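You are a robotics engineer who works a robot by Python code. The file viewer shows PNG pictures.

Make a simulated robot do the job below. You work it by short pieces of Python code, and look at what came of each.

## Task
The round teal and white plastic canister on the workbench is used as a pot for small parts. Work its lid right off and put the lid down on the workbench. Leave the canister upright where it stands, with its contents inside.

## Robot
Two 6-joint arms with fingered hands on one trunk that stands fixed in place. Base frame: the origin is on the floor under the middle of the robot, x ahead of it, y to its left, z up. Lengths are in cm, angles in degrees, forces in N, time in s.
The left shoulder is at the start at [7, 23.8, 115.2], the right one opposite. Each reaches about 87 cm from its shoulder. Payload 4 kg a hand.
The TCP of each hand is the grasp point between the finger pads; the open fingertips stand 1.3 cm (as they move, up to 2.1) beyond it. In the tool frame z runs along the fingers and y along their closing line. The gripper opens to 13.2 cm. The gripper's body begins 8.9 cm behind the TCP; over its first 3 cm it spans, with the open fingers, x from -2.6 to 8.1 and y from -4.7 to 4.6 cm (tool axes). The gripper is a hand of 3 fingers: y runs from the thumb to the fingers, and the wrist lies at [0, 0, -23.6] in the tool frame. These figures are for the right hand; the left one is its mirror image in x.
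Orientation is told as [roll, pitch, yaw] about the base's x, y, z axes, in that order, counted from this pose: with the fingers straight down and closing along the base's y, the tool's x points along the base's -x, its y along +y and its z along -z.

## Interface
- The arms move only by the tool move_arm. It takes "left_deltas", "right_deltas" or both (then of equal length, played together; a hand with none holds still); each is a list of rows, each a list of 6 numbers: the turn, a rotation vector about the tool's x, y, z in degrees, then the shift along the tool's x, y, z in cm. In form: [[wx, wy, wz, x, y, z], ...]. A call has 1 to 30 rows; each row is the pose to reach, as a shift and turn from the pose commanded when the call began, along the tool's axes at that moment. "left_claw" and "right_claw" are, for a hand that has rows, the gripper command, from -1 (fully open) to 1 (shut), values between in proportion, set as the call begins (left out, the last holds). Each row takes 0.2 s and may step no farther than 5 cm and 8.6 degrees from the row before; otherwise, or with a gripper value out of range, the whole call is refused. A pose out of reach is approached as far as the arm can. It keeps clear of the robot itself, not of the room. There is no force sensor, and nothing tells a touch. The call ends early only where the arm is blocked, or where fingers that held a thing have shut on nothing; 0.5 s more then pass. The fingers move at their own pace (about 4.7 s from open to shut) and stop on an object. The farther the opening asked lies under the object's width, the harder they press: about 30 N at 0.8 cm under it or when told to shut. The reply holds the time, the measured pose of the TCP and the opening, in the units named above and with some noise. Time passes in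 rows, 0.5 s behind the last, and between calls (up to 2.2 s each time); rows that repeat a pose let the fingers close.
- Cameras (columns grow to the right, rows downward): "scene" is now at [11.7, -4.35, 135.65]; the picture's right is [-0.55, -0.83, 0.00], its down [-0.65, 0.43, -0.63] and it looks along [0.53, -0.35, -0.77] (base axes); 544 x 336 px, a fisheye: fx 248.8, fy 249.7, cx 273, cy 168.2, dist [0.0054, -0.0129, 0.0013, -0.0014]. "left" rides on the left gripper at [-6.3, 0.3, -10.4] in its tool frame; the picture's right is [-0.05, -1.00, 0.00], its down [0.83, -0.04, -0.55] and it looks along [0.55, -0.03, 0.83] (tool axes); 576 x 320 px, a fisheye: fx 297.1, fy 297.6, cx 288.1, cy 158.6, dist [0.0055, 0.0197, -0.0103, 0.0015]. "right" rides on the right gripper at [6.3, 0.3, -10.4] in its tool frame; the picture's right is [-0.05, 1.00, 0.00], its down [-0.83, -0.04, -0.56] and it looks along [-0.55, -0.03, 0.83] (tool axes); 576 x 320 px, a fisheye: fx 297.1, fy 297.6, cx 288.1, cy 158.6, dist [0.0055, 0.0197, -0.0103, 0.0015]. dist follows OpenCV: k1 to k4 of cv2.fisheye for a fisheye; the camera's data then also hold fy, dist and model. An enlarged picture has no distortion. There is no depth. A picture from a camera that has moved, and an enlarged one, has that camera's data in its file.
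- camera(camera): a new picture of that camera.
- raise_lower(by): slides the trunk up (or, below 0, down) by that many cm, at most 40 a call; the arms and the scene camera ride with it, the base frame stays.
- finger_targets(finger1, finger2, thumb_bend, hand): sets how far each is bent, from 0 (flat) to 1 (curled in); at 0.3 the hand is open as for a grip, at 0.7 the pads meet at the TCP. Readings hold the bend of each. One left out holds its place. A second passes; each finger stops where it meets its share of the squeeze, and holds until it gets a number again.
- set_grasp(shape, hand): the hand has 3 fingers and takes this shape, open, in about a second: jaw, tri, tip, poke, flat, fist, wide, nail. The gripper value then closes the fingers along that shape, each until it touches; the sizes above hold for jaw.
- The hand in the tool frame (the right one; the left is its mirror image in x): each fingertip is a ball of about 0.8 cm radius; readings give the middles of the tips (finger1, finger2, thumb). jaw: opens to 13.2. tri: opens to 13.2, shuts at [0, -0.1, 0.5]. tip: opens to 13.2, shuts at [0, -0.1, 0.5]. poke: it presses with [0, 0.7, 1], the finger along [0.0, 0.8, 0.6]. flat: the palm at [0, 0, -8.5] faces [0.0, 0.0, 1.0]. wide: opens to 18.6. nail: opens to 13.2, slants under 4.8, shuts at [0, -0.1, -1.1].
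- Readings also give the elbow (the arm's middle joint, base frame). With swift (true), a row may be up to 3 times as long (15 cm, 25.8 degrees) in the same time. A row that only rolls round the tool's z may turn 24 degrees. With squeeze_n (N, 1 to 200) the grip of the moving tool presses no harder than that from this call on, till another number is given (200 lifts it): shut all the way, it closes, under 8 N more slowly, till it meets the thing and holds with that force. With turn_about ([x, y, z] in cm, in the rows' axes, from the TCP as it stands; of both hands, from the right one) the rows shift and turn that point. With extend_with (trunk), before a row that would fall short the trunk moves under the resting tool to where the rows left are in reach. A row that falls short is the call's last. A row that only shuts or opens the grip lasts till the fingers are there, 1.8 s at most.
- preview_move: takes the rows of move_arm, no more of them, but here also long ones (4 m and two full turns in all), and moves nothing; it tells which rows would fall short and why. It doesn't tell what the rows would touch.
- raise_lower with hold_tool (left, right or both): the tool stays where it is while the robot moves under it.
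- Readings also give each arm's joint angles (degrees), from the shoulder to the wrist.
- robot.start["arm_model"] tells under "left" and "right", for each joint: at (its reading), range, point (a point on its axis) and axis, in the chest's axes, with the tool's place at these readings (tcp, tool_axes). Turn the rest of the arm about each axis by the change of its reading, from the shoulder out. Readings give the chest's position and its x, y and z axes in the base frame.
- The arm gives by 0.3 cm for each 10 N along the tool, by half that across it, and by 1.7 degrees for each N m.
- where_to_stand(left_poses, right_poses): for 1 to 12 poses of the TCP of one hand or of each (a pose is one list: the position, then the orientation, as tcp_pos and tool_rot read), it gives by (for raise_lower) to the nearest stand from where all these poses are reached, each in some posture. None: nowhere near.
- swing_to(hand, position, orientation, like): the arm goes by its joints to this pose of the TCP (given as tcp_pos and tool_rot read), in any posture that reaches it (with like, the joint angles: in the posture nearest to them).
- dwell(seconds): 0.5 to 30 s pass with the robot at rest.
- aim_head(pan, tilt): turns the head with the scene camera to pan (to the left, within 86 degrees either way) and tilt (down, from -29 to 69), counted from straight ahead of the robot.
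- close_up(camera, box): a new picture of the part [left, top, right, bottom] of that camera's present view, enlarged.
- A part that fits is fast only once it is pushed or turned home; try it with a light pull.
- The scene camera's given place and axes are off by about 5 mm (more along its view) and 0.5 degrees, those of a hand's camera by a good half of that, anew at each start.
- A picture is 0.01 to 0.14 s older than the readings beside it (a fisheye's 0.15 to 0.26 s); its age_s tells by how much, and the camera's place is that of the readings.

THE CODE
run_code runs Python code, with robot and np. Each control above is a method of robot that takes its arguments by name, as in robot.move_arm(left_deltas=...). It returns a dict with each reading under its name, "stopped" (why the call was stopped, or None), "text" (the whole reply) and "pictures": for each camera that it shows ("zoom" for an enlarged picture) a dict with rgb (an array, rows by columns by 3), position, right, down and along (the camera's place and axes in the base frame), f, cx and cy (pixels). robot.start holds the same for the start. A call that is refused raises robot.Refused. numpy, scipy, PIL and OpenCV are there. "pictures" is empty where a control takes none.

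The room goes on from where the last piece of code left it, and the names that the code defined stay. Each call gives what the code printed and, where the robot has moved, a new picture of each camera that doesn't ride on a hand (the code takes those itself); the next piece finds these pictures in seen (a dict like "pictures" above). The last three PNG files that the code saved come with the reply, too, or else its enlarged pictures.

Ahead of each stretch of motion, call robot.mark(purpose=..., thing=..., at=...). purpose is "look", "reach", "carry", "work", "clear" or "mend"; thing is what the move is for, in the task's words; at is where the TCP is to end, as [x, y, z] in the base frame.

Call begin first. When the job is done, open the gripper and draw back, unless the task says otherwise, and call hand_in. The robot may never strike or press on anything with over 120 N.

Request:
begin()

```text
The code runs in /workdir/runs/start0.
time: 0.0
left_tcp_pos: [41.09, 36.3, 109.57]
left_tool_rot: [-0.1, 0.0, -0.1]
left_width: 13.21
left_shape: jaw
left_bend: [0.3, 0.3, 0.3]
left_fingertips: [[-1.21, 7.35, 0.53], [1.16, 7.5, 0.49], [-0.01, -7.55, 0.45]]
left_joint angles: [-1.7, 146.7, 0.0, 112.3, -35.7, 69.8, -77.2]
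left_elbow: [10.78, 41.52, 141.88]
right_tcp_pos: [24.6, -37.43, 123.26]
right_tool_rot: [0.0, 0.0, 0.1]
right_width: 13.18
right_shape: jaw
right_bend: [0.3, 0.3, 0.3]
right_fingertips: [[1.15, 7.37, 0.48], [-1.12, 7.42, 0.52], [-0.01, -7.51, 0.4]]
right_joint angles: [35.6, 138.6, 0.0, 116.3, -33.8, 104.5, 107.6]
right_elbow: [-4.54, -45.06, 136.43]
trunk travel left (down, up): [-59.8, 34.2]
chest position: [0.1, -0.04, 115.19]
chest axes: [[1.0, 0.0004, -0.0011], [-0.0004, 1.0, 0.0001], [0.0011, -0.0001, 1.0]]
head pan, tilt: [-33.5, 50.7]
at 0 s; pictures: scene
```

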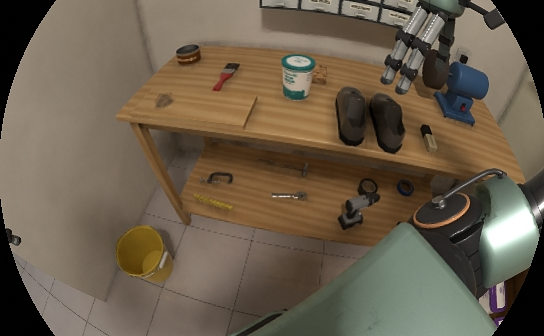

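```python
import json
print({k:(v if k not in('pictures',) else {c:{a:b for a,b in p.items() if a!='rgb'} for c,p in v.items()}) for k,v in robot.start.items()})
r=robot.close_up(camera='scene',box=[257,40,347,110])
print(r['text'])
z=r['pictures']['zoom']; print({a:b for a,b in z.items() if a!='rgb'}, z['rgb'].shape)
from PIL import Image
Image.fromarray(z['rgb']).save('z0.png')
z0=z
for c in ('left','right'):
    r=robot.camera(camera=c); p=r['pictures'][c]
    Image.fromarray(p['rgb']).resize((1152,640),Image.LANCZOS).save(c+'0.png')
    globals()[c+'0']=p
    print({a:b for a,b in p.items() if a!='rgb'})
```

```text
{'stopped': None, 'text': 'time: 0.0\nleft_tcp_pos: [41.09, 36.3, 109.57]\nleft_tool_rot: [-0.1, 0.0, -0.1]\nleft_width: 13.21\nleft_shape: jaw\nleft_bend: [0.3, 0.3, 0.3]\nleft_fingertips: [[-1.21, 7.35, 0.53], [1.16, 7.5, 0.49], [-0.01, -7.55, 0.45]]\nleft_joint angles: [-1.7, 146.7, 0.0, 112.3, -35.7, 69.8, -77.2]\nleft_elbow: [10.78, 41.52, 141.88]\nright_tcp_pos: [24.6, -37.43, 123.26]\nright_tool_rot: [0.0, 0.0, 0.1]\nright_width: 13.18\nright_shape: jaw\nright_bend: [0.3, 0.3, 0.3]\nright_fingertips: [[1.15, 7.37, 0.48], [-1.12, 7.42, 0.52], [-0.01, -7.51, 0.4]]\nright_joint angles: [35.6, 138.6, 0.0, 116.3, -33.8, 104.5, 107.6]\nright_elbow: [-4.54, -45.06, 136.43]\ntrunk travel left (down, up): [-59.8, 34.2]\nchest position: [0.1, -0.04, 115.19]\nchest axes: [[1.0, 0.0004, -0.0011], [-0.0004, 1.0, 0.0001], [0.0011, -0.0001, 1.0]]\nhead pan, tilt: [-33.5, 50.7]', 'time': 0.0, 'left_tcp_pos': [41.09, 36.3, 109.57], 'left_tool_rot': [-0.1, 0.0, -0.1], 'left_width': 13.21, 'left_shape': 'jaw', 'left_bend': [0.3, 0.3, 0.3], 'left_fingertips': [[-1.21, 7.35, 0.53], [1.16, 7.5, 0.49], [-0.01, -7.55, 0.45]], 'left_joint angles': [-1.7, 146.7, 0.0, 112.3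, -35.7, 69.8, -77.2], 'left_elbow': [10.78, 41.52, 141.88], 'right_tcp_pos': [24.6, -37.43, 123.26], 'right_tool_rot': [0.0, 0.0, 0.1], 'right_width': 13.18, 'right_shape': 'jaw', 'right_bend': [0.3, 0.3, 0.3], 'right_fingertips': [[1.15, 7.37, 0.48], [-1.12, 7.42, 0.52], [-0.01, -7.51, 0.4]], 'right_joint angles': [35.6, 138.6, 0.0, 116.3, -33.8, 104.5, 107.6], 'right_elbow': [-4.54, -45.06, 136.43], 'trunk travel left (down, up)': [-59.8, 34.2], 'chest position': [0.1, -0.04, 115.19], 'chest axes': [[1.0, 0.0004, -0.0011], [-0.0004, 1.0, 0.0001], [0.0011, -0.0001, 1.0]], 'head pan, tilt': [-33.5, 50.7], 'pictures': {'scene': {'position': array([ 11.7 ,  -4.35, 135.65]), 'right': array([-5.518e-01, -8.340e-01,  5.000e-04]), 'down': array([-0.6464,  0.4272, -0.6322]), 'along': array([ 0.527 , -0.3492, -0.7748]), 'f': 248.8, 'cx': 273.0, 'cy': 168.2, 'fy': 249.7, 'dist': array([ 0.0054, -0.0129,  0.0013, -0.0014]), 'model': 'fisheye', 'age_s': 0.223}, 'right': {'position': array([ 18.34, -37.16, 133.59]), 'right': array([ 5.000e-02,  9.987e-01, -6.000e-04]), 'down': array([ 0.8298, -0.0411,  0.5566]), 'along': array([ 0.5559, -0.0284, -0.8307]), 'f': 297.1, 'cx': 288.1, 'cy': 158.6, 'fy': 297.6, 'dist': array([ 0.0055,  0.0197, -0.0103,  0.0015]), 'model': 'fisheye', 'age_s': 0.247}, 'left': {'position': array([ 47.35,  36.7 , 120.12]), 'right': array([ 0.0531, -0.9986,  0.0012]), 'down': array([-0.8315, -0.0436,  0.5537]), 'along': array([-0.5529, -0.0304, -0.8327]), 'f': 297.1, 'cx': 288.1, 'cy': 158.6, 'fy': 297.6, 'dist': array([ 0.0055,  0.0197, -0.0103,  0.0015]), 'model': 'fisheye', 'age_s': 0.219}}, 'arm_model': {'left': {'at': [-1.65, 146.67, 0.0, 112.27, -35.65, 69.79, -77.23], 'range': [[-66.0, 170.0], [-23.0, 147.0], [0.0, 0.0], [2.0, 144.0], [-164.0, 164.0],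 [-115.0, 115.0], [-172.0, 172.0]], 'point': [[6.88, 16.8, 0.05], [6.88, 23.78, 0.05], [7.1, 29.06, 8.08], [10.61, 41.39, 26.74], [21.06, 40.81, 25.56], [40.71, 36.34, 18.22], [40.73, 36.33, 12.72]], 'axis': [[0.0, -1.0, 0.0001], [0.9996, 0.0, -0.0277], [0.0, 0.0, 0.0], [-0.0152, 0.8355, -0.5493], [-0.9162, 0.2083, 0.3422], [0.221, 0.9753, -0.0019], [-0.003, 0.0027, 1.0]], 'slides': [False, False, False, False, False, False, False], 'tcp': [40.78, 36.28, -5.41], 'tool_axes': [[-1.0, 0.0, -0.003], [0.0, 1.0, -0.0027], [0.003, -0.0027, -1.0]]}, 'right': {'at': [35.64, 138.63, 0.0, 116.34, -33.78, 104.51, 107.57], 'range': [[-66.0, 170.0], [-23.0, 147.0], [0.0, 0.0], [2.0, 144.0], [-164.0, 164.0], [-115.0, 115.0], [-172.0, 172.0]], 'point': [[6.88, -16.78, 0.05], [6.88, -23.76, 0.05], [2.66, -30.11, 5.91], [-4.73, -44.94, 21.34], [4.48, -43.75, 26.3], [24.26, -37.46, 31.71], [24.27, -37.46, 26.21]], 'axis': [[0.0, -1.0, 0.0001], [-0.8121, -0.0001, -0.5836], [0.0, 0.0, 0.0], [-0.3857, 0.7505, 0.5366], [0.9221, 0.2932, 0.2526], [-0.3026, 0.9531, -0.0017], [0.0025, -0.001, -1.0]], 'slides': [False, False, False, False, False, False, False], 'tcp': [24.32, -37.48, 8.08], 'tool_axes': [[-1.0, -0.0009, -0.0025], [-0.0009, 1.0, -0.001], [0.0025, -0.001, -1.0]]}}}
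5.35 times; it has an f, cx and cy of its own
{'position': array([ 11.7 ,  -4.35, 135.65]), 'right': array([-5.518e-01, -8.340e-01,  5.000e-04]), 'down': array([-0.6464,  0.4272, -0.6322]), 'along': array([ 0.527 , -0.3492, -0.7748]), 'f': 1331.0, 'cx': 93.8, 'cy': 818.3, 'age_s': 0.223} (544, 544, 3)
{'position': array([ 47.35,  36.7 , 120.12]), 'right': array([ 0.0531, -0.9986,  0.0012]), 'down': array([-0.8315, -0.0436,  0.5537]), 'along': array([-0.5529, -0.0304, -0.8327]), 'f': 297.1, 'cx': 288.1, 'cy': 158.6, 'fy': 297.6, 'dist': array([ 0.0055,  0.0197, -0.0103,  0.0015]), 'model': 'fisheye', 'age_s': 0.219}
{'position': array([ 18.34, -37.16, 133.59]), 'right': array([ 5.000e-02,  9.987e-01, -6.000e-04]), 'down': array([ 0.8298, -0.0411,  0.5566]), 'along': array([ 0.5559, -0.0284, -0.8307]), 'f': 297.1, 'cx': 288.1, 'cy': 158.6, 'fy': 297.6, 'dist': array([ 0.0055,  0.0197, -0.0103,  0.0015]), 'model': 'fisheye', 'age_s': 0.247}
at 0 s; pictures: z0.png, left0.png, right0.png
```

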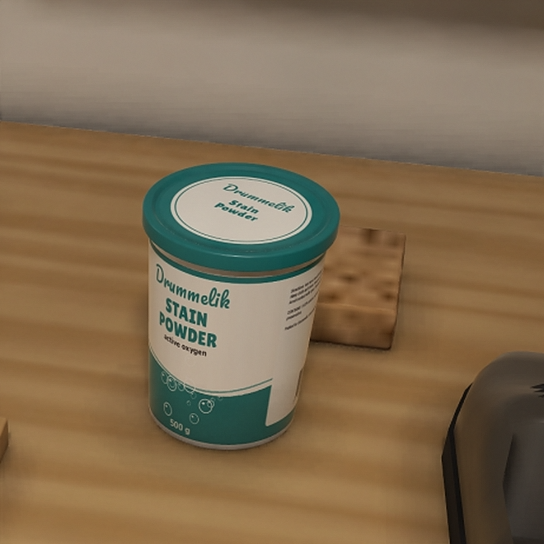

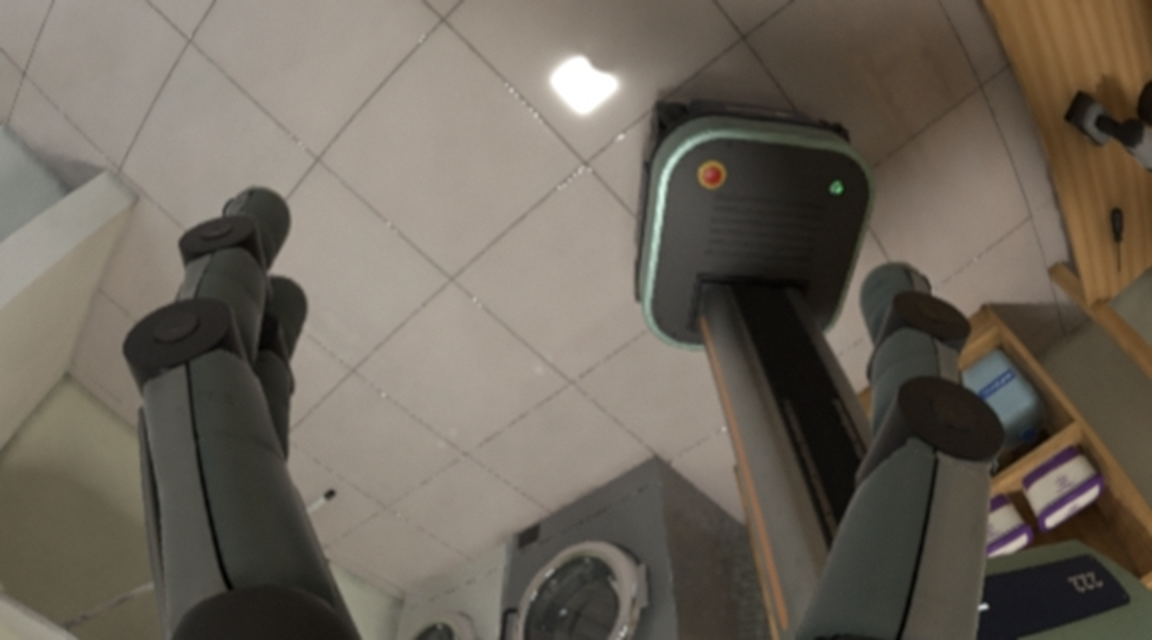

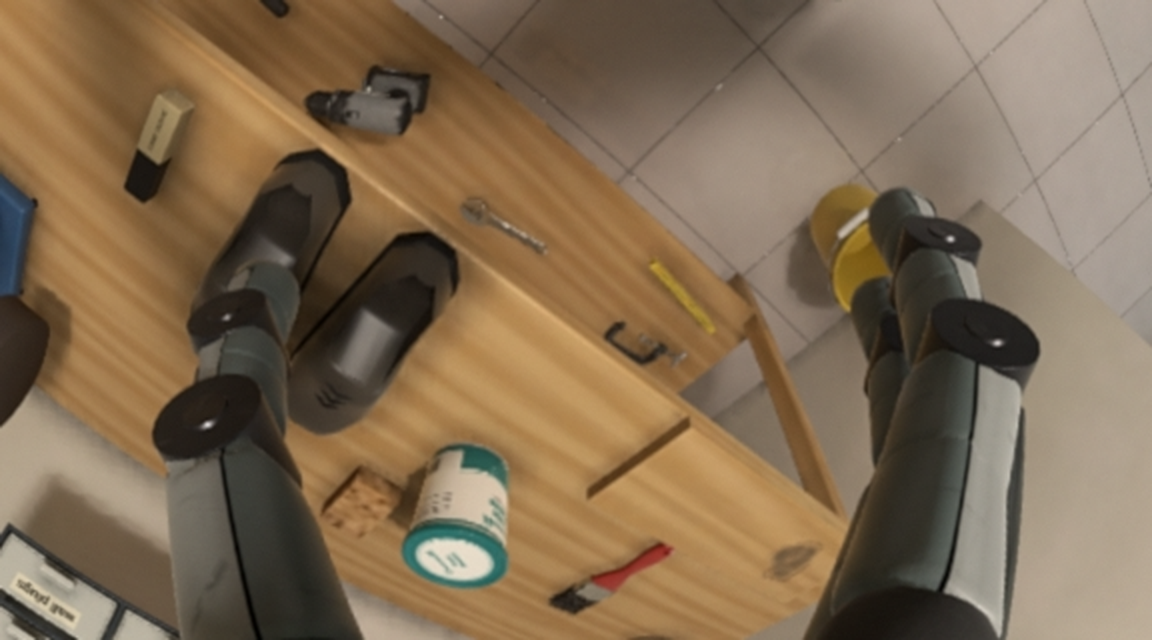

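```python
r=robot.close_up(camera='right',box=[180,208,280,308])
zr=r['pictures']['zoom']; print({a:b for a,b in zr.items() if a!='rgb'}, zr['rgb'].shape)
Image.fromarray(zr['rgb']).resize((1152,1152),Image.LANCZOS).save('zr.png')
r=robot.close_up(camera='scene',box=[270,48,326,104])
zs=r['pictures']['zoom']; print({a:b for a,b in zs.items() if a!='rgb'}, zs['rgb'].shape)
Image.fromarray(zs['rgb']).resize((1088,1088),Image.LANCZOS).save('zs.png')
s0=robot.start['pictures']['scene']
Image.fromarray(s0['rgb']).resize((1632,1008),Image.LANCZOS).save('s0.png')
```

```text
{'position': array([ 18.34, -37.16, 133.59]), 'right': array([ 5.000e-02,  9.987e-01, -6.000e-04]), 'down': array([ 0.8298, -0.0411,  0.5566]), 'along': array([ 0.5559, -0.0284, -0.8307]), 'f': 1415.2, 'cx': 602.0, 'cy': -237.3, 'age_s': 0.247} (576, 576, 3)
{'position': array([ 11.7 ,  -4.35, 135.65]), 'right': array([-5.518e-01, -8.340e-01,  5.000e-04]), 'down': array([-0.6464,  0.4272, -0.6322]), 'along': array([ 0.527 , -0.3492, -0.7748]), 'f': 2025.4, 'cx': 47.2, 'cy': 1076.0, 'age_s': 0.223} (544, 544, 3)
at 0 s; pictures: zr.png, zs.png, s0.png
```

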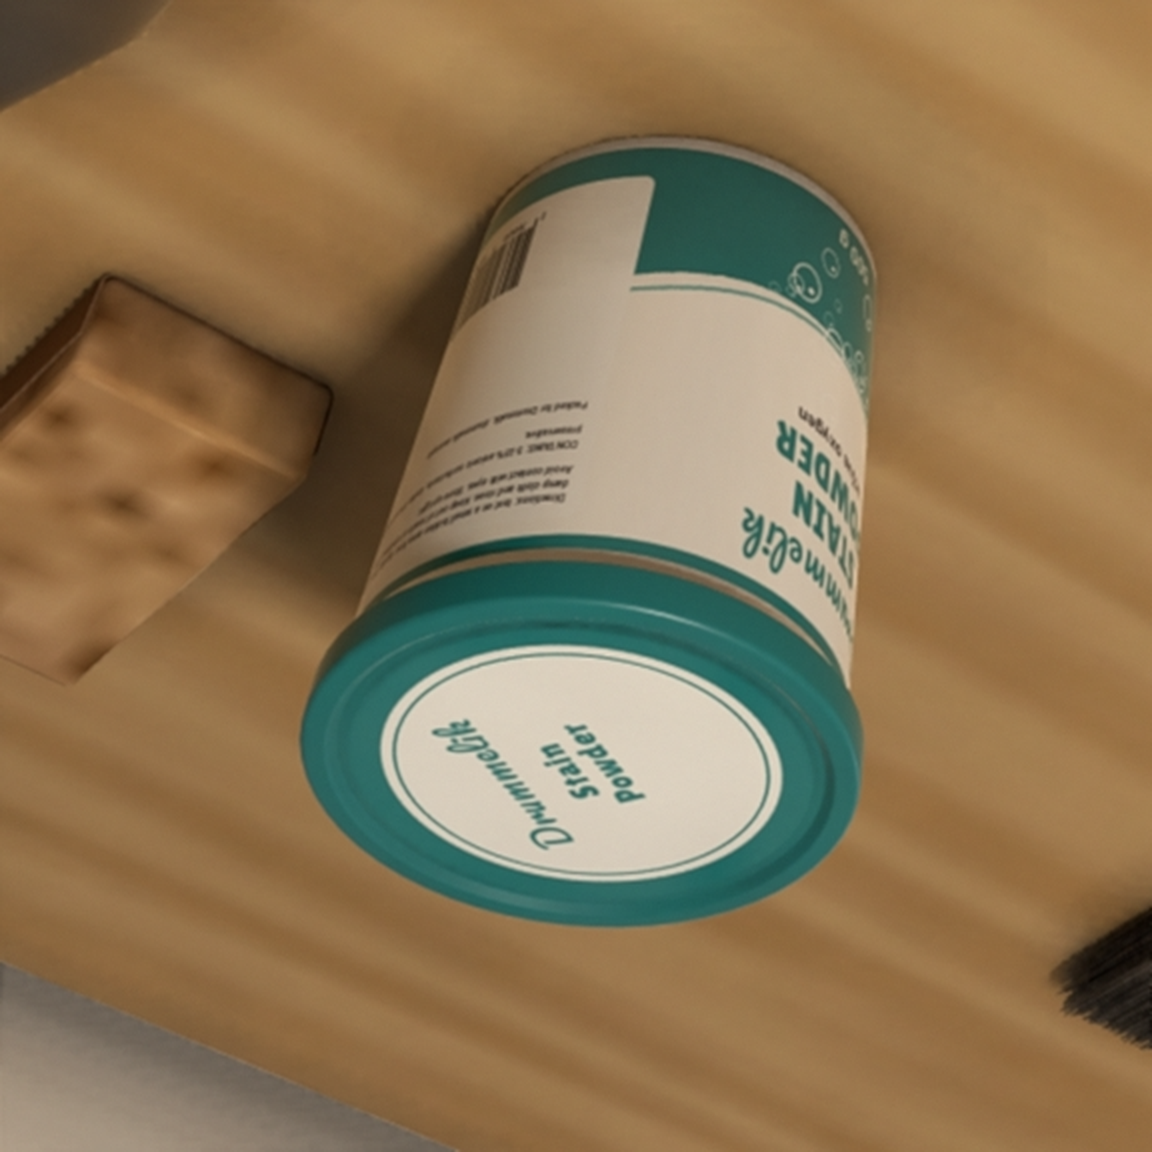

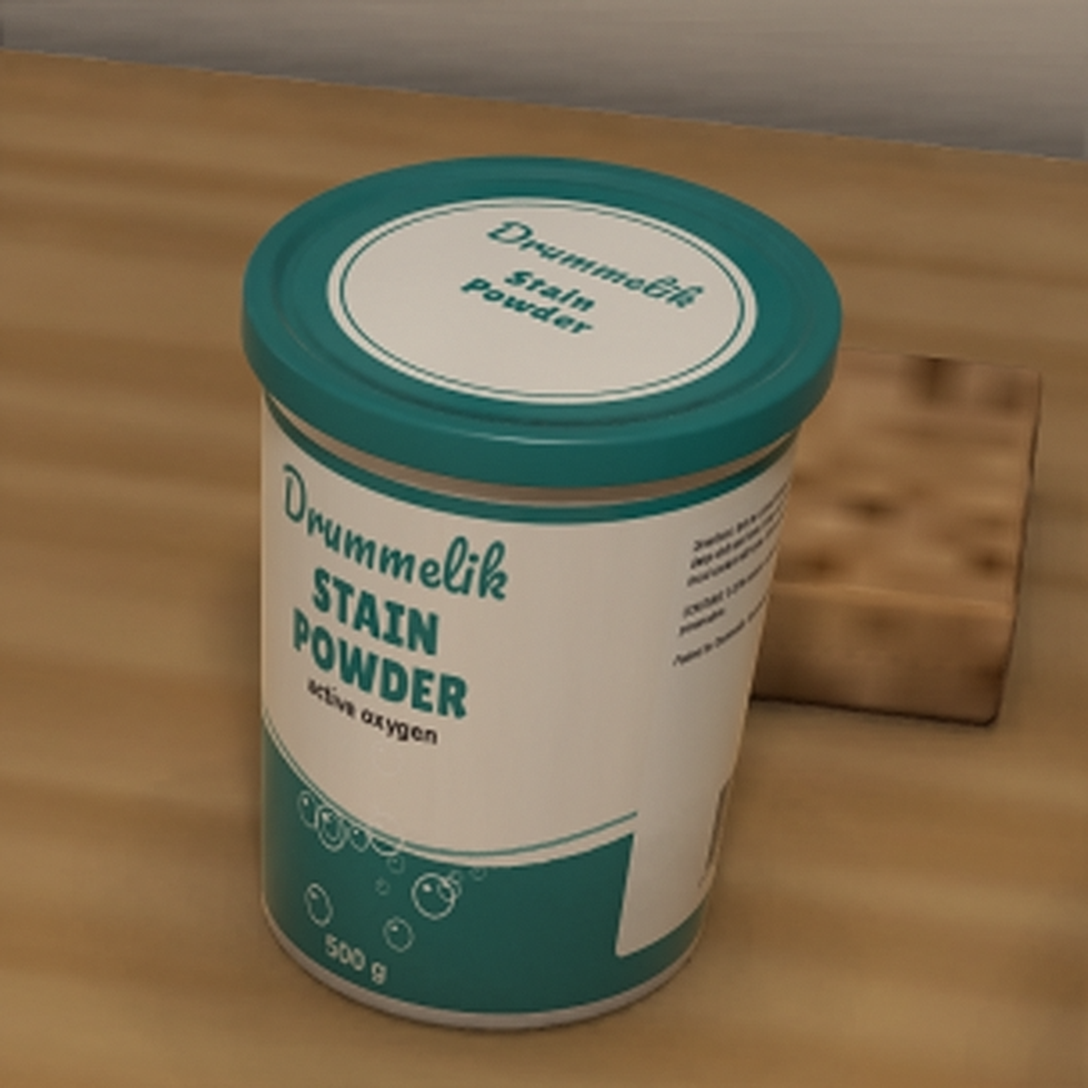

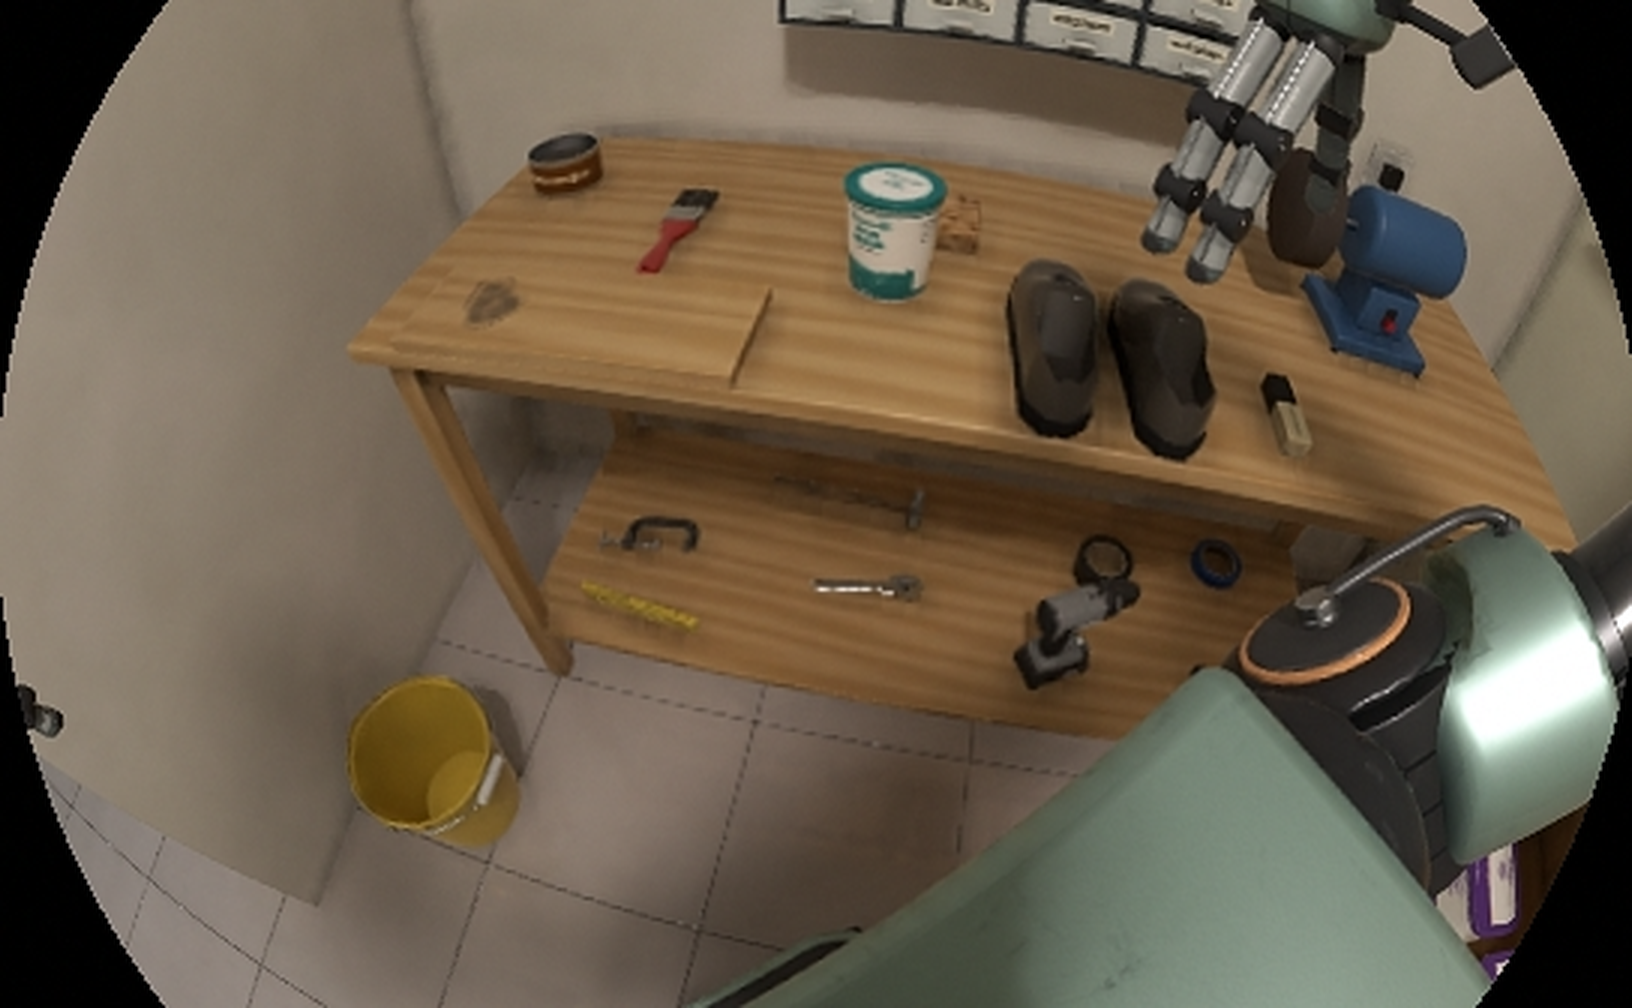

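```python
import cv2
from scipy.spatial.transform import Rotation as Ro
from scipy.optimize import least_squares
np.set_printoptions(precision=2,suppress=True)
def ray(p,u,v):
    f=p['f']; fy=p.get('fy',f)
    x=(u-p['cx'])/f; y=(v-p['cy'])/fy
    if p.get('model')=='fisheye':
        rd=np.hypot(x,y); k=p['dist']; t=rd
        for _ in range(20):
            t-= (t*(1+k[0]*t**2+k[1]*t**4+k[2]*t**6+k[3]*t**8)-rd)/(1+3*k[0]*t**2+5*k[1]*t**4+7*k[2]*t**6+9*k[3]*t**8)
        d=np.array([x/rd*np.sin(t),y/rd*np.sin(t),np.cos(t)])
    else: d=np.array([x,y,1.])
    d=d[0]*np.array(p['right'])+d[1]*np.array(p['down'])+d[2]*np.array(p['along'])
    return np.array(p['position'],float),d/np.linalg.norm(d)
def proj(p,P):
    P=np.atleast_2d(P)-p['position']
    x=P@p['right'];y=P@p['down'];z=P@p['along']
    f=p['f']; fy=p.get('fy',f)
    if p.get('model')=='fisheye':
        r=np.hypot(x,y); t=np.arctan2(r,z);k=p['dist']
        td=t*(1+k[0]*t**2+k[1]*t**4+k[2]*t**6+k[3]*t**8)
        return np.c_[p['cx']+f*td*x/r,p['cy']+fy*td*y/r]
    return np.c_[p['cx']+f*x/z,p['cy']+fy*y/z]
def tri(*rs):
    A=np.zeros((3,3));b=np.zeros(3)
    for o,d in rs:
        M=np.eye(3)-np.outer(d,d);A+=M;b+=M@o
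    P=np.linalg.solve(A,b)
    return P,[round(float(np.linalg.norm(np.cross(P-o,d))),2) for o,d in rs]
def onz(p,u,v,z):
    o,d=ray(p,u,v); return o+d*(z-o[2])/d[2]
pairs={'lidc':((542,300),(581,763)),'labelcorner':((618,955),(654,178)),'corner2':((634,832),(634,274)),'bubble':((433,895),(806,283)),'R':((466,716),(779,422)),'blockbot':((996,724),(107,275)),'lid r':((590,328),(570,727))}
for k,(a,b) in pairs.items():
    print(k,tri(ray(zs,a[0]/2-.25,a[1]/2-.25),ray(zr,b[0]/2-.25,b[1]/2-.25)))
```

```text
lidc (array([ 69.45, -52.29,  99.67]), [0.71, 0.71])
labelcorner (array([ 65.2 , -52.1 ,  87.98]), [0.71, 0.71])
corner2 (array([ 65.05, -52.03,  90.91]), [0.71, 0.71])
bubble (array([ 66.97, -48.66,  89.65]), [0.7, 0.7])
R (array([ 66.33, -48.63,  93.94]), [0.72, 0.72])
blockbot (array([ 69.48, -66.35,  86.3 ]), [0.81, 0.81])
lid r (array([ 67.97, -52.22,  99.81]), [0.74, 0.74])
at 0 s; pictures: none, as the robot has not moved
```

```python
ZB=86.5
pts={'FL corner':(352,347),'BL':(600,138),'front mid':(900,413),'front r':(1400,510),'back mid':(1000,170),'board FR':(733,384),'board BR':(772,292),'board FL':(392,345),'shoe1 toe':(1045,275),'shoe1 heel':(1055,435),'shoe1 left':(1007,330),'shoe2 heel':(1175,458),'brush end':(648,270),'brush tip':(700,192),'tin':(566,185),'block':(960,250)}
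for k,(u,v) in pts.items(): print(k,onz(s0,u/3-.33,v/3-.33,ZB))
pts={'board FR':(690,420),'board BR':(588,492),'front':(500,288),'front2':(250,80),'shoe toe':(320,432),'shoe heel':(435,238),'brush end':(670,548)}
for k,(u,v) in pts.items(): print('R',k,onz(right0,u/2-.25,v/2-.25,ZB))
def ortho(p,z,x0=0,x1=130,y0=-110,y1=40,s=7):
    xs=np.arange(x1,x0,-1/s); ys=np.arange(y1,y0,-1/s)
    X,Y=np.meshgrid(xs,ys,indexing='ij')
    uv=proj(p,np.c_[X.ravel(),Y.ravel(),np.full(X.size,z)]).astype(np.float32)
    im=cv2.remap(np.ascontiguousarray(p['rgb']),uv[:,0].reshape(X.shape),uv[:,1].reshape(X.shape),cv2.INTER_CUBIC)
    for x in range(int(np.ceil(x0/10)*10),x1,10):
        cv2.line(im,(0,int((x1-x)*s)),(im.shape[1],int((x1-x)*s)),(255,255,255),1);cv2.putText(im,str(x),(2,int((x1-x)*s)-2),0,.45,(0,255,255),1)
    for y in range(int(np.ceil(y0/10)*10),y1,10):
        cv2.line(im,(int((y1-y)*s),0),(int((y1-y)*s),im.shape[0]),(255,255,255),1);cv2.putText(im,str(y),(int((y1-y)*s)+2,12),0,.45,(0,255,255),1)
    return im
Image.fromarray(ortho(s0,ZB)).save('o1.png');Image.fromarray(ortho(right0,ZB)).save('o2.png')
R0=np.diag([-1.,1,-1])
def rpy2R(r): return Ro.from_euler('xyz',r,degrees=True).as_matrix()@R0
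def R2rpy(R): return Ro.from_matrix(R@R0.T).as_euler('xyz',degrees=True)
def Rzy(z,y):
    z=np.array(z,float);z/=np.linalg.norm(z);y=np.array(y,float);y-=z*(y@z);y/=np.linalg.norm(y);return np.c_[np.cross(y,z),y,z]
a=np.radians(-50.6)
Rl=Rzy([np.cos(a),np.sin(a),0],[-np.sin(a),np.cos(a),0])
print(robot.where_to_stand(left_poses=[[69.4,-52.3,93]+list(R2rpy(Rl))])['text'])
print(robot.where_to_stand(right_poses=[[69.4,-52.3,99,0,0,0]])['text'])
```

```text
FL corner [98.87  8.37 86.5 ]
BL [134.81 -39.95  86.5 ]
front mid [ 50.4  -39.15  86.5 ]
front r [ 10.33 -78.04  86.5 ]
back mid [ 85.62 -86.82  86.5 ]
board FR [ 62.87 -27.87  86.5 ]
board BR [ 74.51 -39.33  86.5 ]
board FL [94.87  3.11 86.5 ]
shoe1 toe [ 60.38 -69.99  86.5 ]
shoe1 heel [ 39.97 -50.08  86.5 ]
shoe1 left [ 54.54 -57.49  86.5 ]
shoe2 heel [ 31.   -58.71  86.5 ]
brush end [ 87.76 -29.41  86.5 ]
brush tip [102.99 -44.1   86.5 ]
tin [119.93 -28.91  86.5 ]
block [ 70.07 -64.27  86.5 ]
R board FR [ 64.04 -26.94  86.5 ]
R board BR [ 75.66 -38.67  86.5 ]
R front [ 46.19 -45.72  86.5 ]
R front2 [ 24.05 -65.47  86.5 ]
R shoe toe [ 64.74 -70.25  86.5 ]
R shoe heel [ 40.65 -51.02  86.5 ]
R brush end [ 89.07 -27.7   86.5 ]
solution.py:74: UserWarning: Gimbal lock detected. Setting third angle to zero since it is not possible to uniquely determine all angles.
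by: None
by: None
at 0 s; pictures: scene, o1.png, o2.png
```

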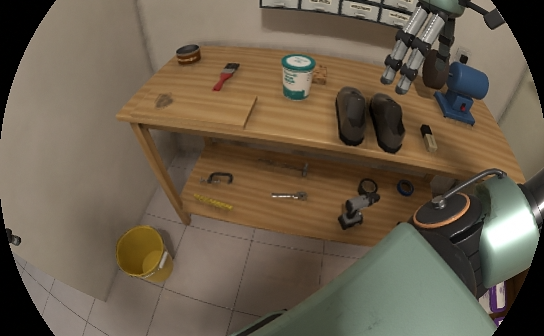

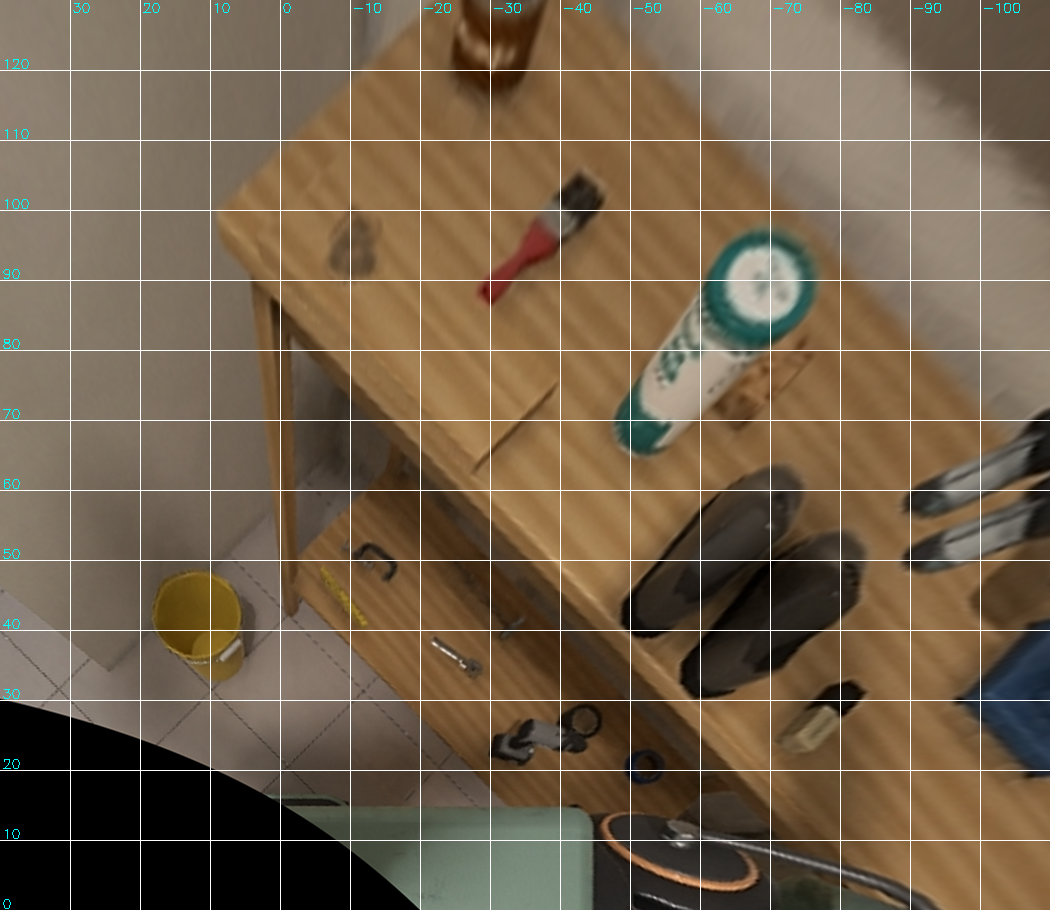

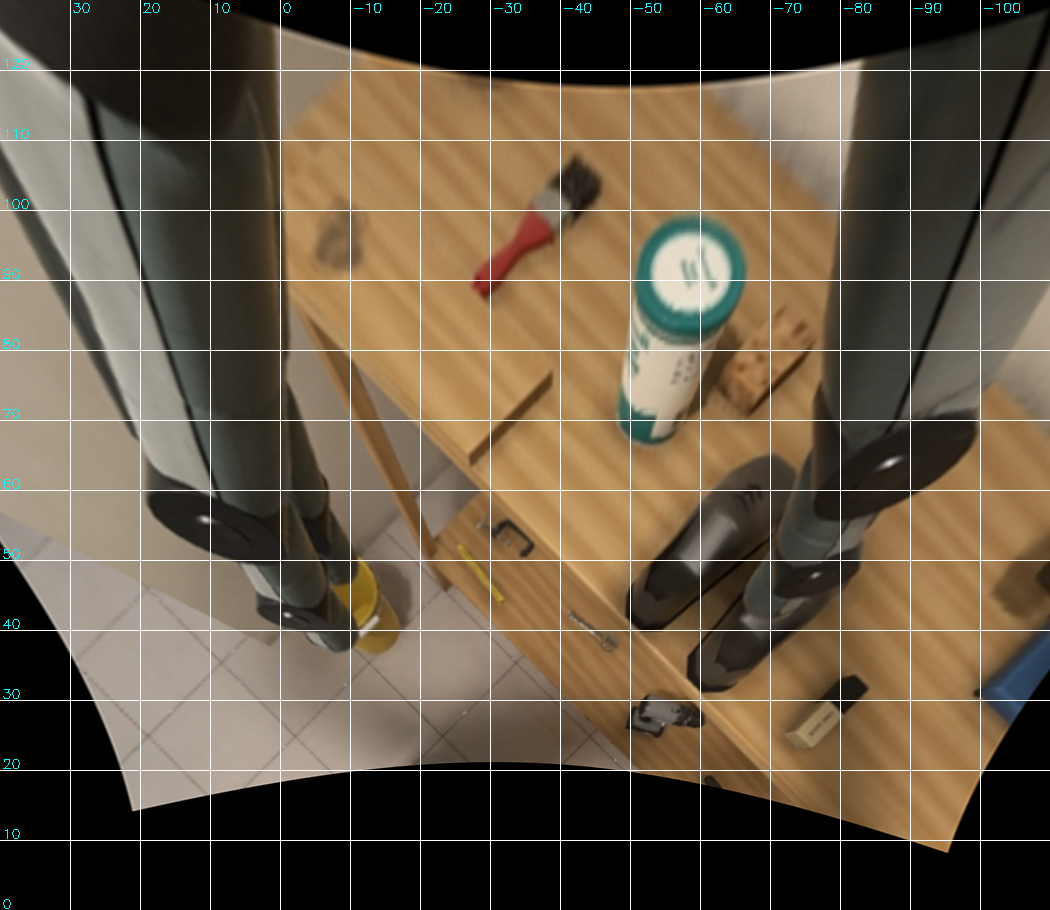

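```python
import warnings; warnings.filterwarnings('ignore')
AM=robot.start['arm_model']
last=robot.start
def chest(r=None):
    r=r or last
    return np.array(r['chest position']),np.array(r['chest axes']).T
def fk(h,q,full=False):
    m=AM[h];R=np.eye(3);t=np.zeros(3);pts=[]
    for i in range(7):
        p=np.array(m['point'][i]);a=np.array(m['axis'][i]);pts.append(R@p+t)
        if np.linalg.norm(a)<.5: continue
        Ri=Ro.from_rotvec(a/np.linalg.norm(a)*np.radians(q[i]-m['at'][i])).as_matrix()
        t=R@(p-Ri@p)+t;R=R@Ri
    c,C=chest()
    P=c+C@(R@np.array(m['tcp'])+t);RR=C@R@np.array(m['tool_axes']).T
    if full: return P,RR,[c+C@p for p in pts]
    return P,RR
IDX=[0,1,3,4,5,6]
def ik(h,P,R,q0):
    q0=np.array(q0,float)
    def f(x):
        q=q0.copy();q[IDX]=x;p,r=fk(h,q)
        return np.r_[p-P,20*Ro.from_matrix(r@R.T).as_rotvec()]
    s=least_squares(f,q0[IDX],method='lm');q=q0.copy();q[IDX]=s.x
    rg=np.array(AM[h]['range'])[IDX]
    return q,float(np.linalg.norm(s.fun)),float(np.min(np.minimum(s.x-rg[:,0],rg[:,1]-s.x)))
def Rlean(yaw,t): return rpy2R([0,-t,yaw])
def Rside(yaw,camup=True,dip=0):
    a=np.radians(yaw);d=np.radians(dip);z=np.array([np.cos(a)*np.cos(d),np.sin(a)*np.cos(d),-np.sin(d)]);y=np.array([-np.sin(a),np.cos(a),0])
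    return Rzy(z,y if camup else -y)
qR=last['right_joint angles'];qL=last['left_joint angles']
print(fk('right',qR)[0],fk('left',qL)[0])
def track(h,P0,R0_,P1,R1,q,n=12,show=False):
    rv=Ro.from_matrix(R1@R0_.T).as_rotvec();mm=999;ee=0
    for s in np.linspace(0,1,n+1)[1:]:
        q,e,m=ik(h,np.array(P0)*(1-s)+np.array(P1)*s,Ro.from_rotvec(rv*s).as_matrix()@R0_,q);mm=min(mm,m);ee=max(e,ee)
        if show: print('  ',q,round(e,2),round(m,1),fk(h,q,True)[2][3])
    return q,round(ee,2),round(mm,1)
PR0=np.array(last['right_tcp_pos']);RR0=rpy2R(last['right_tool_rot']);PL0=np.array(last['left_tcp_pos']);RL0=rpy2R(last['left_tool_rot'])
for t in (14,16,18,20):
    print(t,track('right',PR0,RR0,[69.5,-52.3,99.6],Rlean(-24.5,t),qR,show=(t==18)))
for yaw in (-70,-90):
  for cu in (True,False):
    print(yaw,cu,track('left',PL0,RL0,[58,-11,97],Rside(yaw,cu),qL,show=(yaw==-70)))
# overlay of canister model
def circ(c,r,z,n=180):
    a=np.linspace(0,2*np.pi,n);return np.c_[c[0]+r*np.cos(a),c[1]+r*np.sin(a),np.full(n,z)]
def label_edge(p,seed):
    im=p['rgb'].astype(float);m=((im[...,0]-im[...,1])>-18).astype(np.uint8)&(im[...,0]>105).astype(np.uint8)
    m2=cv2.morphologyEx(m,cv2.MORPH_CLOSE,np.ones((5,5),np.uint8))
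    n,l=cv2.connectedComponents(m2);k=(l==l[seed[1],seed[0]]).astype(np.uint8)
    cs,_=cv2.findContours(k,cv2.RETR_EXTERNAL,cv2.CHAIN_APPROX_NONE);return max(cs,key=len)[:,0,:].astype(float)
def fitc(p,uv,z):
    P=np.array([onz(p,u,v,z) for u,v in uv])[:,:2]
    s=least_squares(lambda x:np.linalg.norm(P-x[:2],axis=1)-x[2],[*P.mean(0),4]);return s.x,np.std(s.fun)
es=label_edge(zs,(230,175));er=label_edge(zr,(350,390))
for z in (99,99.7,100.4): print(z,fitc(zs,es,z),fitc(zr,er,z))
```

```text
[ 24.47 -37.52 123.24] [ 40.84  36.27 109.7 ]
14 (array([-69.23, 155.02,   0.  ,  24.75,  -9.13,  70.29,  91.96]), 0.0, -8.0)
16 (array([-64.38, 154.46,   0.  ,  33.83, -11.89,  63.78,  93.49]), 0.0, -7.5)
   [ 29.97 136.15   0.   115.29 -38.41  99.35 109.35] 0.0 10.8 [ -1.96 -46.   136.76]
   [ 24.08 134.47   0.   113.6  -42.56  94.18 110.56] 0.0 12.5 [  0.57 -46.67 136.96]
   [ 17.52 134.08   0.   111.09 -45.56  88.49 111.01] 0.0 12.9 [  3.14 -46.82 137.4 ]
   [ 10.37 134.86   0.   107.79 -47.18  82.38 110.84] 0.0 12.1 [  5.87 -46.52 138.02]
   [  2.77 136.52   0.   103.67 -47.32  76.13 110.18] 0.0 10.5 [  8.87 -45.85 138.62]
   [ -5.14 138.76   0.    98.74 -46.02  70.11 109.09] 0.0 8.2 [ 12.14 -44.92 138.98]
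   [-13.25 141.31   0.    92.93 -43.37  64.68 107.57] 0.0 5.7 [ 15.65 -43.83 138.9 ]
   [-21.55 143.97   0.    86.15 -39.47  60.17 105.62] 0.0 3.0 [ 19.3  -42.64 138.25]
   [-30.08 146.62   0.    78.22 -34.48  56.87 103.26] 0.0 0.4 [ 23.01 -41.42 136.9 ]
   [-39.05 149.17   0.    68.76 -28.56  55.07 100.58] 0.0 -2.2 [ 26.66 -40.21 134.73]
   [-48.89 151.6    0.    56.95 -21.87  55.23  97.77] 0.0 -4.6 [ 30.21 -39.03 131.52]
   [-61.01 153.94   0.    40.23 -14.21  58.62  94.97] 0.0 -6.9 [ 33.64 -37.86 126.57]
18 (array([-61.01, 153.94,   0.  ,  40.23, -14.21,  58.62,  94.97]), 0.0, -6.9)
20 (array([-58.3 , 153.44,   0.  ,  45.45, -16.45,  54.05,  96.5 ]), 0.0, -6.4)
   [ -1.52 148.87   0.   116.76 -30.85  58.59 -81.57] 0.0 -1.9 [ 10.68  40.31 142.59]
   [ -1.82 151.2    0.   121.25 -24.83  46.95 -87.67] 0.0 -4.2 [ 10.84  39.18 143.22]
   [ -3.44 154.28   0.   125.21 -14.85  34.85 -98.34] 0.0 -7.3 [ 11.68  37.65 143.88]
   [  -6.57  158.54    0.    128.39    6.56   23.82 -120.74] 0.0 -11.5 [ 13.35  35.46 144.53]
   [ -11.27  164.29    0.    130.51   50.53   19.83 -165.65] 0.0 -17.3 [ 15.93  32.42 144.91]
   [ -17.36  171.43    0.    131.21   88.85   28.25 -204.4 ] 0.0 -32.4 [ 19.28  28.52 144.6 ]
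   [ -24.43  179.33    0.    130.16  106.98   42.01 -222.16] 0.0 -50.2 [ 22.95  24.12 143.18]
   [ -32.05  186.94    0.    127.12  116.97   55.63 -231.15] 0.0 -59.1 [ 26.39  19.87 140.62]
   [ -39.9   193.26    0.    121.94  123.65   66.9  -236.87] 0.0 -64.9 [ 29.28  16.4  137.25]
   [ -47.9   197.77    0.    114.54  128.07   75.15 -241.34] 0.0 -69.3 [ 31.63  13.97 133.48]
   [ -56.18  200.52    0.    104.82  130.33   80.5  -245.19] 0.0 -73.2 [ 33.58  12.51 129.46]
   [ -65.06  201.88    0.     92.46  130.38   83.32 -248.29] 0.0 -76.3 [ 35.21  11.8  125.07]
-70 True (array([ -65.06,  201.88,    0.  ,   92.46,  130.38,   83.32, -248.29]), 0.0, -76.3)
   [ -9.76 152.94   0.   107.27 -21.12  68.56 -77.92] 0.0 -5.9 [ 14.75  38.32 142.86]
   [-16.36 157.1    0.   103.25  -8.18  68.97 -77.38] 0.0 -10.1 [ 18.15  36.22 142.73]
   [-22.36 160.22   0.   100.03   3.9   69.65 -76.24] 0.0 -13.2 [ 21.2   34.59 142.  ]
   [-27.89 162.85   0.    97.72  15.66  70.1  -74.95] 0.0 -15.8 [ 23.94  33.2  140.91]
   [-33.06 165.37   0.    96.32  27.59  70.22 -73.96] 0.0 -18.4 [ 26.39  31.84 139.6 ]
   [-37.96 168.15   0.    95.75  40.07  70.25 -73.6 ] 0.0 -21.2 [ 28.62  30.33 138.13]
   [-42.69 171.49   0.    95.79  53.36  70.61 -73.96] 0.0 -24.5 [ 30.66  28.49 136.51]
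   [-47.32 175.64   0.    96.15  67.57  71.8  -74.77] 0.0 -28.6 [ 32.49  26.18 134.7 ]
   [-51.89 180.82   0.    96.45  82.56  74.15 -75.35] 0.0 -33.8 [ 34.03  23.29 132.66]
   [-56.39 187.06   0.    96.24  98.14  77.48 -74.81] 0.0 -40.1 [ 35.12  19.81 130.35]
   [-60.79 194.22   0.    95.08 114.14  80.98 -72.47] 0.0 -47.2 [ 35.55  15.87 127.79]
   [-65.07 201.88   0.    92.46 130.38  83.32 -68.3 ] 0.0 -54.9 [ 35.21  11.8  125.06]
-70 False (array([-65.07, 201.88,   0.  ,  92.46, 130.38,  83.32, -68.3 ]), 0.0, -54.9)
-90 True (array([ -73.73,  194.23,    0.  ,   70.76,  103.46,   85.37, -235.04]), 0.0, -63.1)
-90 False (array([-73.74, 194.23,   0.  ,  70.76, 103.45,  85.37, -55.05]), 0.0, -47.2)
99 (array([ 69.28, -52.44,   3.91]), np.float64(0.051602618955193906)) (array([ 71.95, -52.86,   4.13]), np.float64(0.01853379341605725))
99.7 (array([ 68.18, -51.52,   3.83]), np.float64(0.05061703005291203)) (array([ 70.87, -52.54,   4.05]), np.float64(0.01815872387598142))
100.4 (array([ 67.08, -50.6 ,   3.76]), np.float64(0.049631441150629806)) (array([ 69.78, -52.22,   3.96]), np.float64(0.017783654335904914))
at 0 s; pictures: none, as the robot has not moved
```

```python
from scipy.ndimage import map_coordinates
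def edge_fit(p,c,r,z,w=0.25,ch=lambda im:im[...,0],sign=-1,angs=None):
    im=ch(p['rgb'].astype(float));out=[]
    for a in (np.linspace(0,2*np.pi,90,endpoint=False) if angs is None else angs):
        rr=np.linspace(r-w,r+w,61);P=np.c_[c[0]+rr*np.cos(a),c[1]+rr*np.sin(a),np.full(61,z)]
        uv=proj(p,P);g=np.gradient(map_coordinates(im,[uv[:,1],uv[:,0]],order=3))*sign
        out.append(uv[np.argmax(g)])
    return np.array(out)
es=edge_fit(zs,[68.2,-51.5],3.95,99.7);er=edge_fit(zr,[70.87,-52.54],4.05,99.7)
for z in (99,99.7,100.4,101): print(z,fitc(zs,es,z),fitc(zr,er,z))
def allik(h,P,R,n=40):
    rg=np.array(AM[h]['range']);rs=np.random.RandomState(0);S=[]
    for i in range(n):
        q,e,m=ik(h,np.array(P,float),R,rs.uniform(rg[:,0],rg[:,1]))
        if e>.05: continue
        q=(q+180)%360-180
        m=float(np.min(np.minimum(q-rg[:,0],rg[:,1]-q)[IDX]))
        if m>-8 and not any(np.abs(q-s[0]).max()<1 for s in S): S.append((q,round(m,1)))
    return S
for t in (16,20): print(t,allik('right',[69.5,-52.3,99.6],Rlean(-24.5,t)))
for yaw in (-70,-90):
  for cu in (True,False): print(yaw,cu,allik('left',[62,-11,97],Rside(yaw,cu)))
for yaw in (-24,10,60,90): print(yaw,allik('right',[62,-11,103],Rlean(yaw,17)))
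```

```text
99 (array([ 69.29, -52.45,   3.96]), np.float64(0.04005696107264312)) (array([ 71.95, -52.86,   4.17]), np.float64(0.015331682286714294))
99.7 (array([ 68.19, -51.53,   3.89]), np.float64(0.03929188951054593)) (array([ 70.87, -52.54,   4.09]), np.float64(0.015021414070446892))
100.4 (array([ 67.09, -50.61,   3.81]), np.float64(0.03852681794844979)) (array([ 69.78, -52.22,   4.  ]), np.float64(0.01471114585417917))
101 (array([ 66.15, -49.82,   3.75]), np.float64(0.037871042323795207)) (array([ 68.85, -51.95,   3.93]), np.float64(0.014445201668806877))
16 [(array([-64.38, 154.46,   0.  ,  33.83, -11.89,  63.78,  93.49]), -7.5), (array([-64.35, 154.47,   0.  ,  33.92, 168.09, -63.73, -86.48]), -7.5), (array([ 78.63,  25.52,   0.  ,  33.88,   4.89, -97.5 , -88.54]), 17.5)]
20 [(array([-58.3 , 153.44,   0.  ,  45.45, -16.45,  54.05,  96.5 ]), -6.4), (array([ 71.88,  26.54,   0.  ,  45.49,   7.9 , -98.89, -86.83]), 16.1), (array([-58.29, 153.44,   0.  ,  45.52, 163.53, -54.  , -83.47]), -6.4)]
-70 True [(array([  26.58,  -18.61,    0.  ,   82.07, -115.32,   68.66, -159.49]), 4.4), (array([ 26.59, -18.6 ,   0.  ,  82.05,  64.7 , -68.65,  20.5 ]), 4.4)]
-70 False [(array([  26.58,  -18.6 ,    0.  ,   82.05,   64.71,  -68.65, -159.51]), 4.4), (array([  26.57,  -18.61,    0.  ,   82.07, -115.31,   68.66,   20.5 ]), 4.4)]
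-90 True [(array([  43.5 ,  -12.3 ,    0.  ,   55.71, -100.2 ,   83.14, -170.17]), 1.8), (array([ 43.51, -12.29,   0.  ,  55.68,  79.81, -83.13,   9.81]), 10.7)]
-90 False [(array([  43.49,  -12.3 ,    0.  ,   55.7 , -100.2 ,   83.14,    9.82]), 10.7), (array([  43.5 ,  -12.29,    0.  ,   55.67,   79.81,  -83.13, -170.2 ]), 1.8)]
-24 []
10 []
60 []
90 []
at 0 s; pictures: none, as the robot has not moved
```

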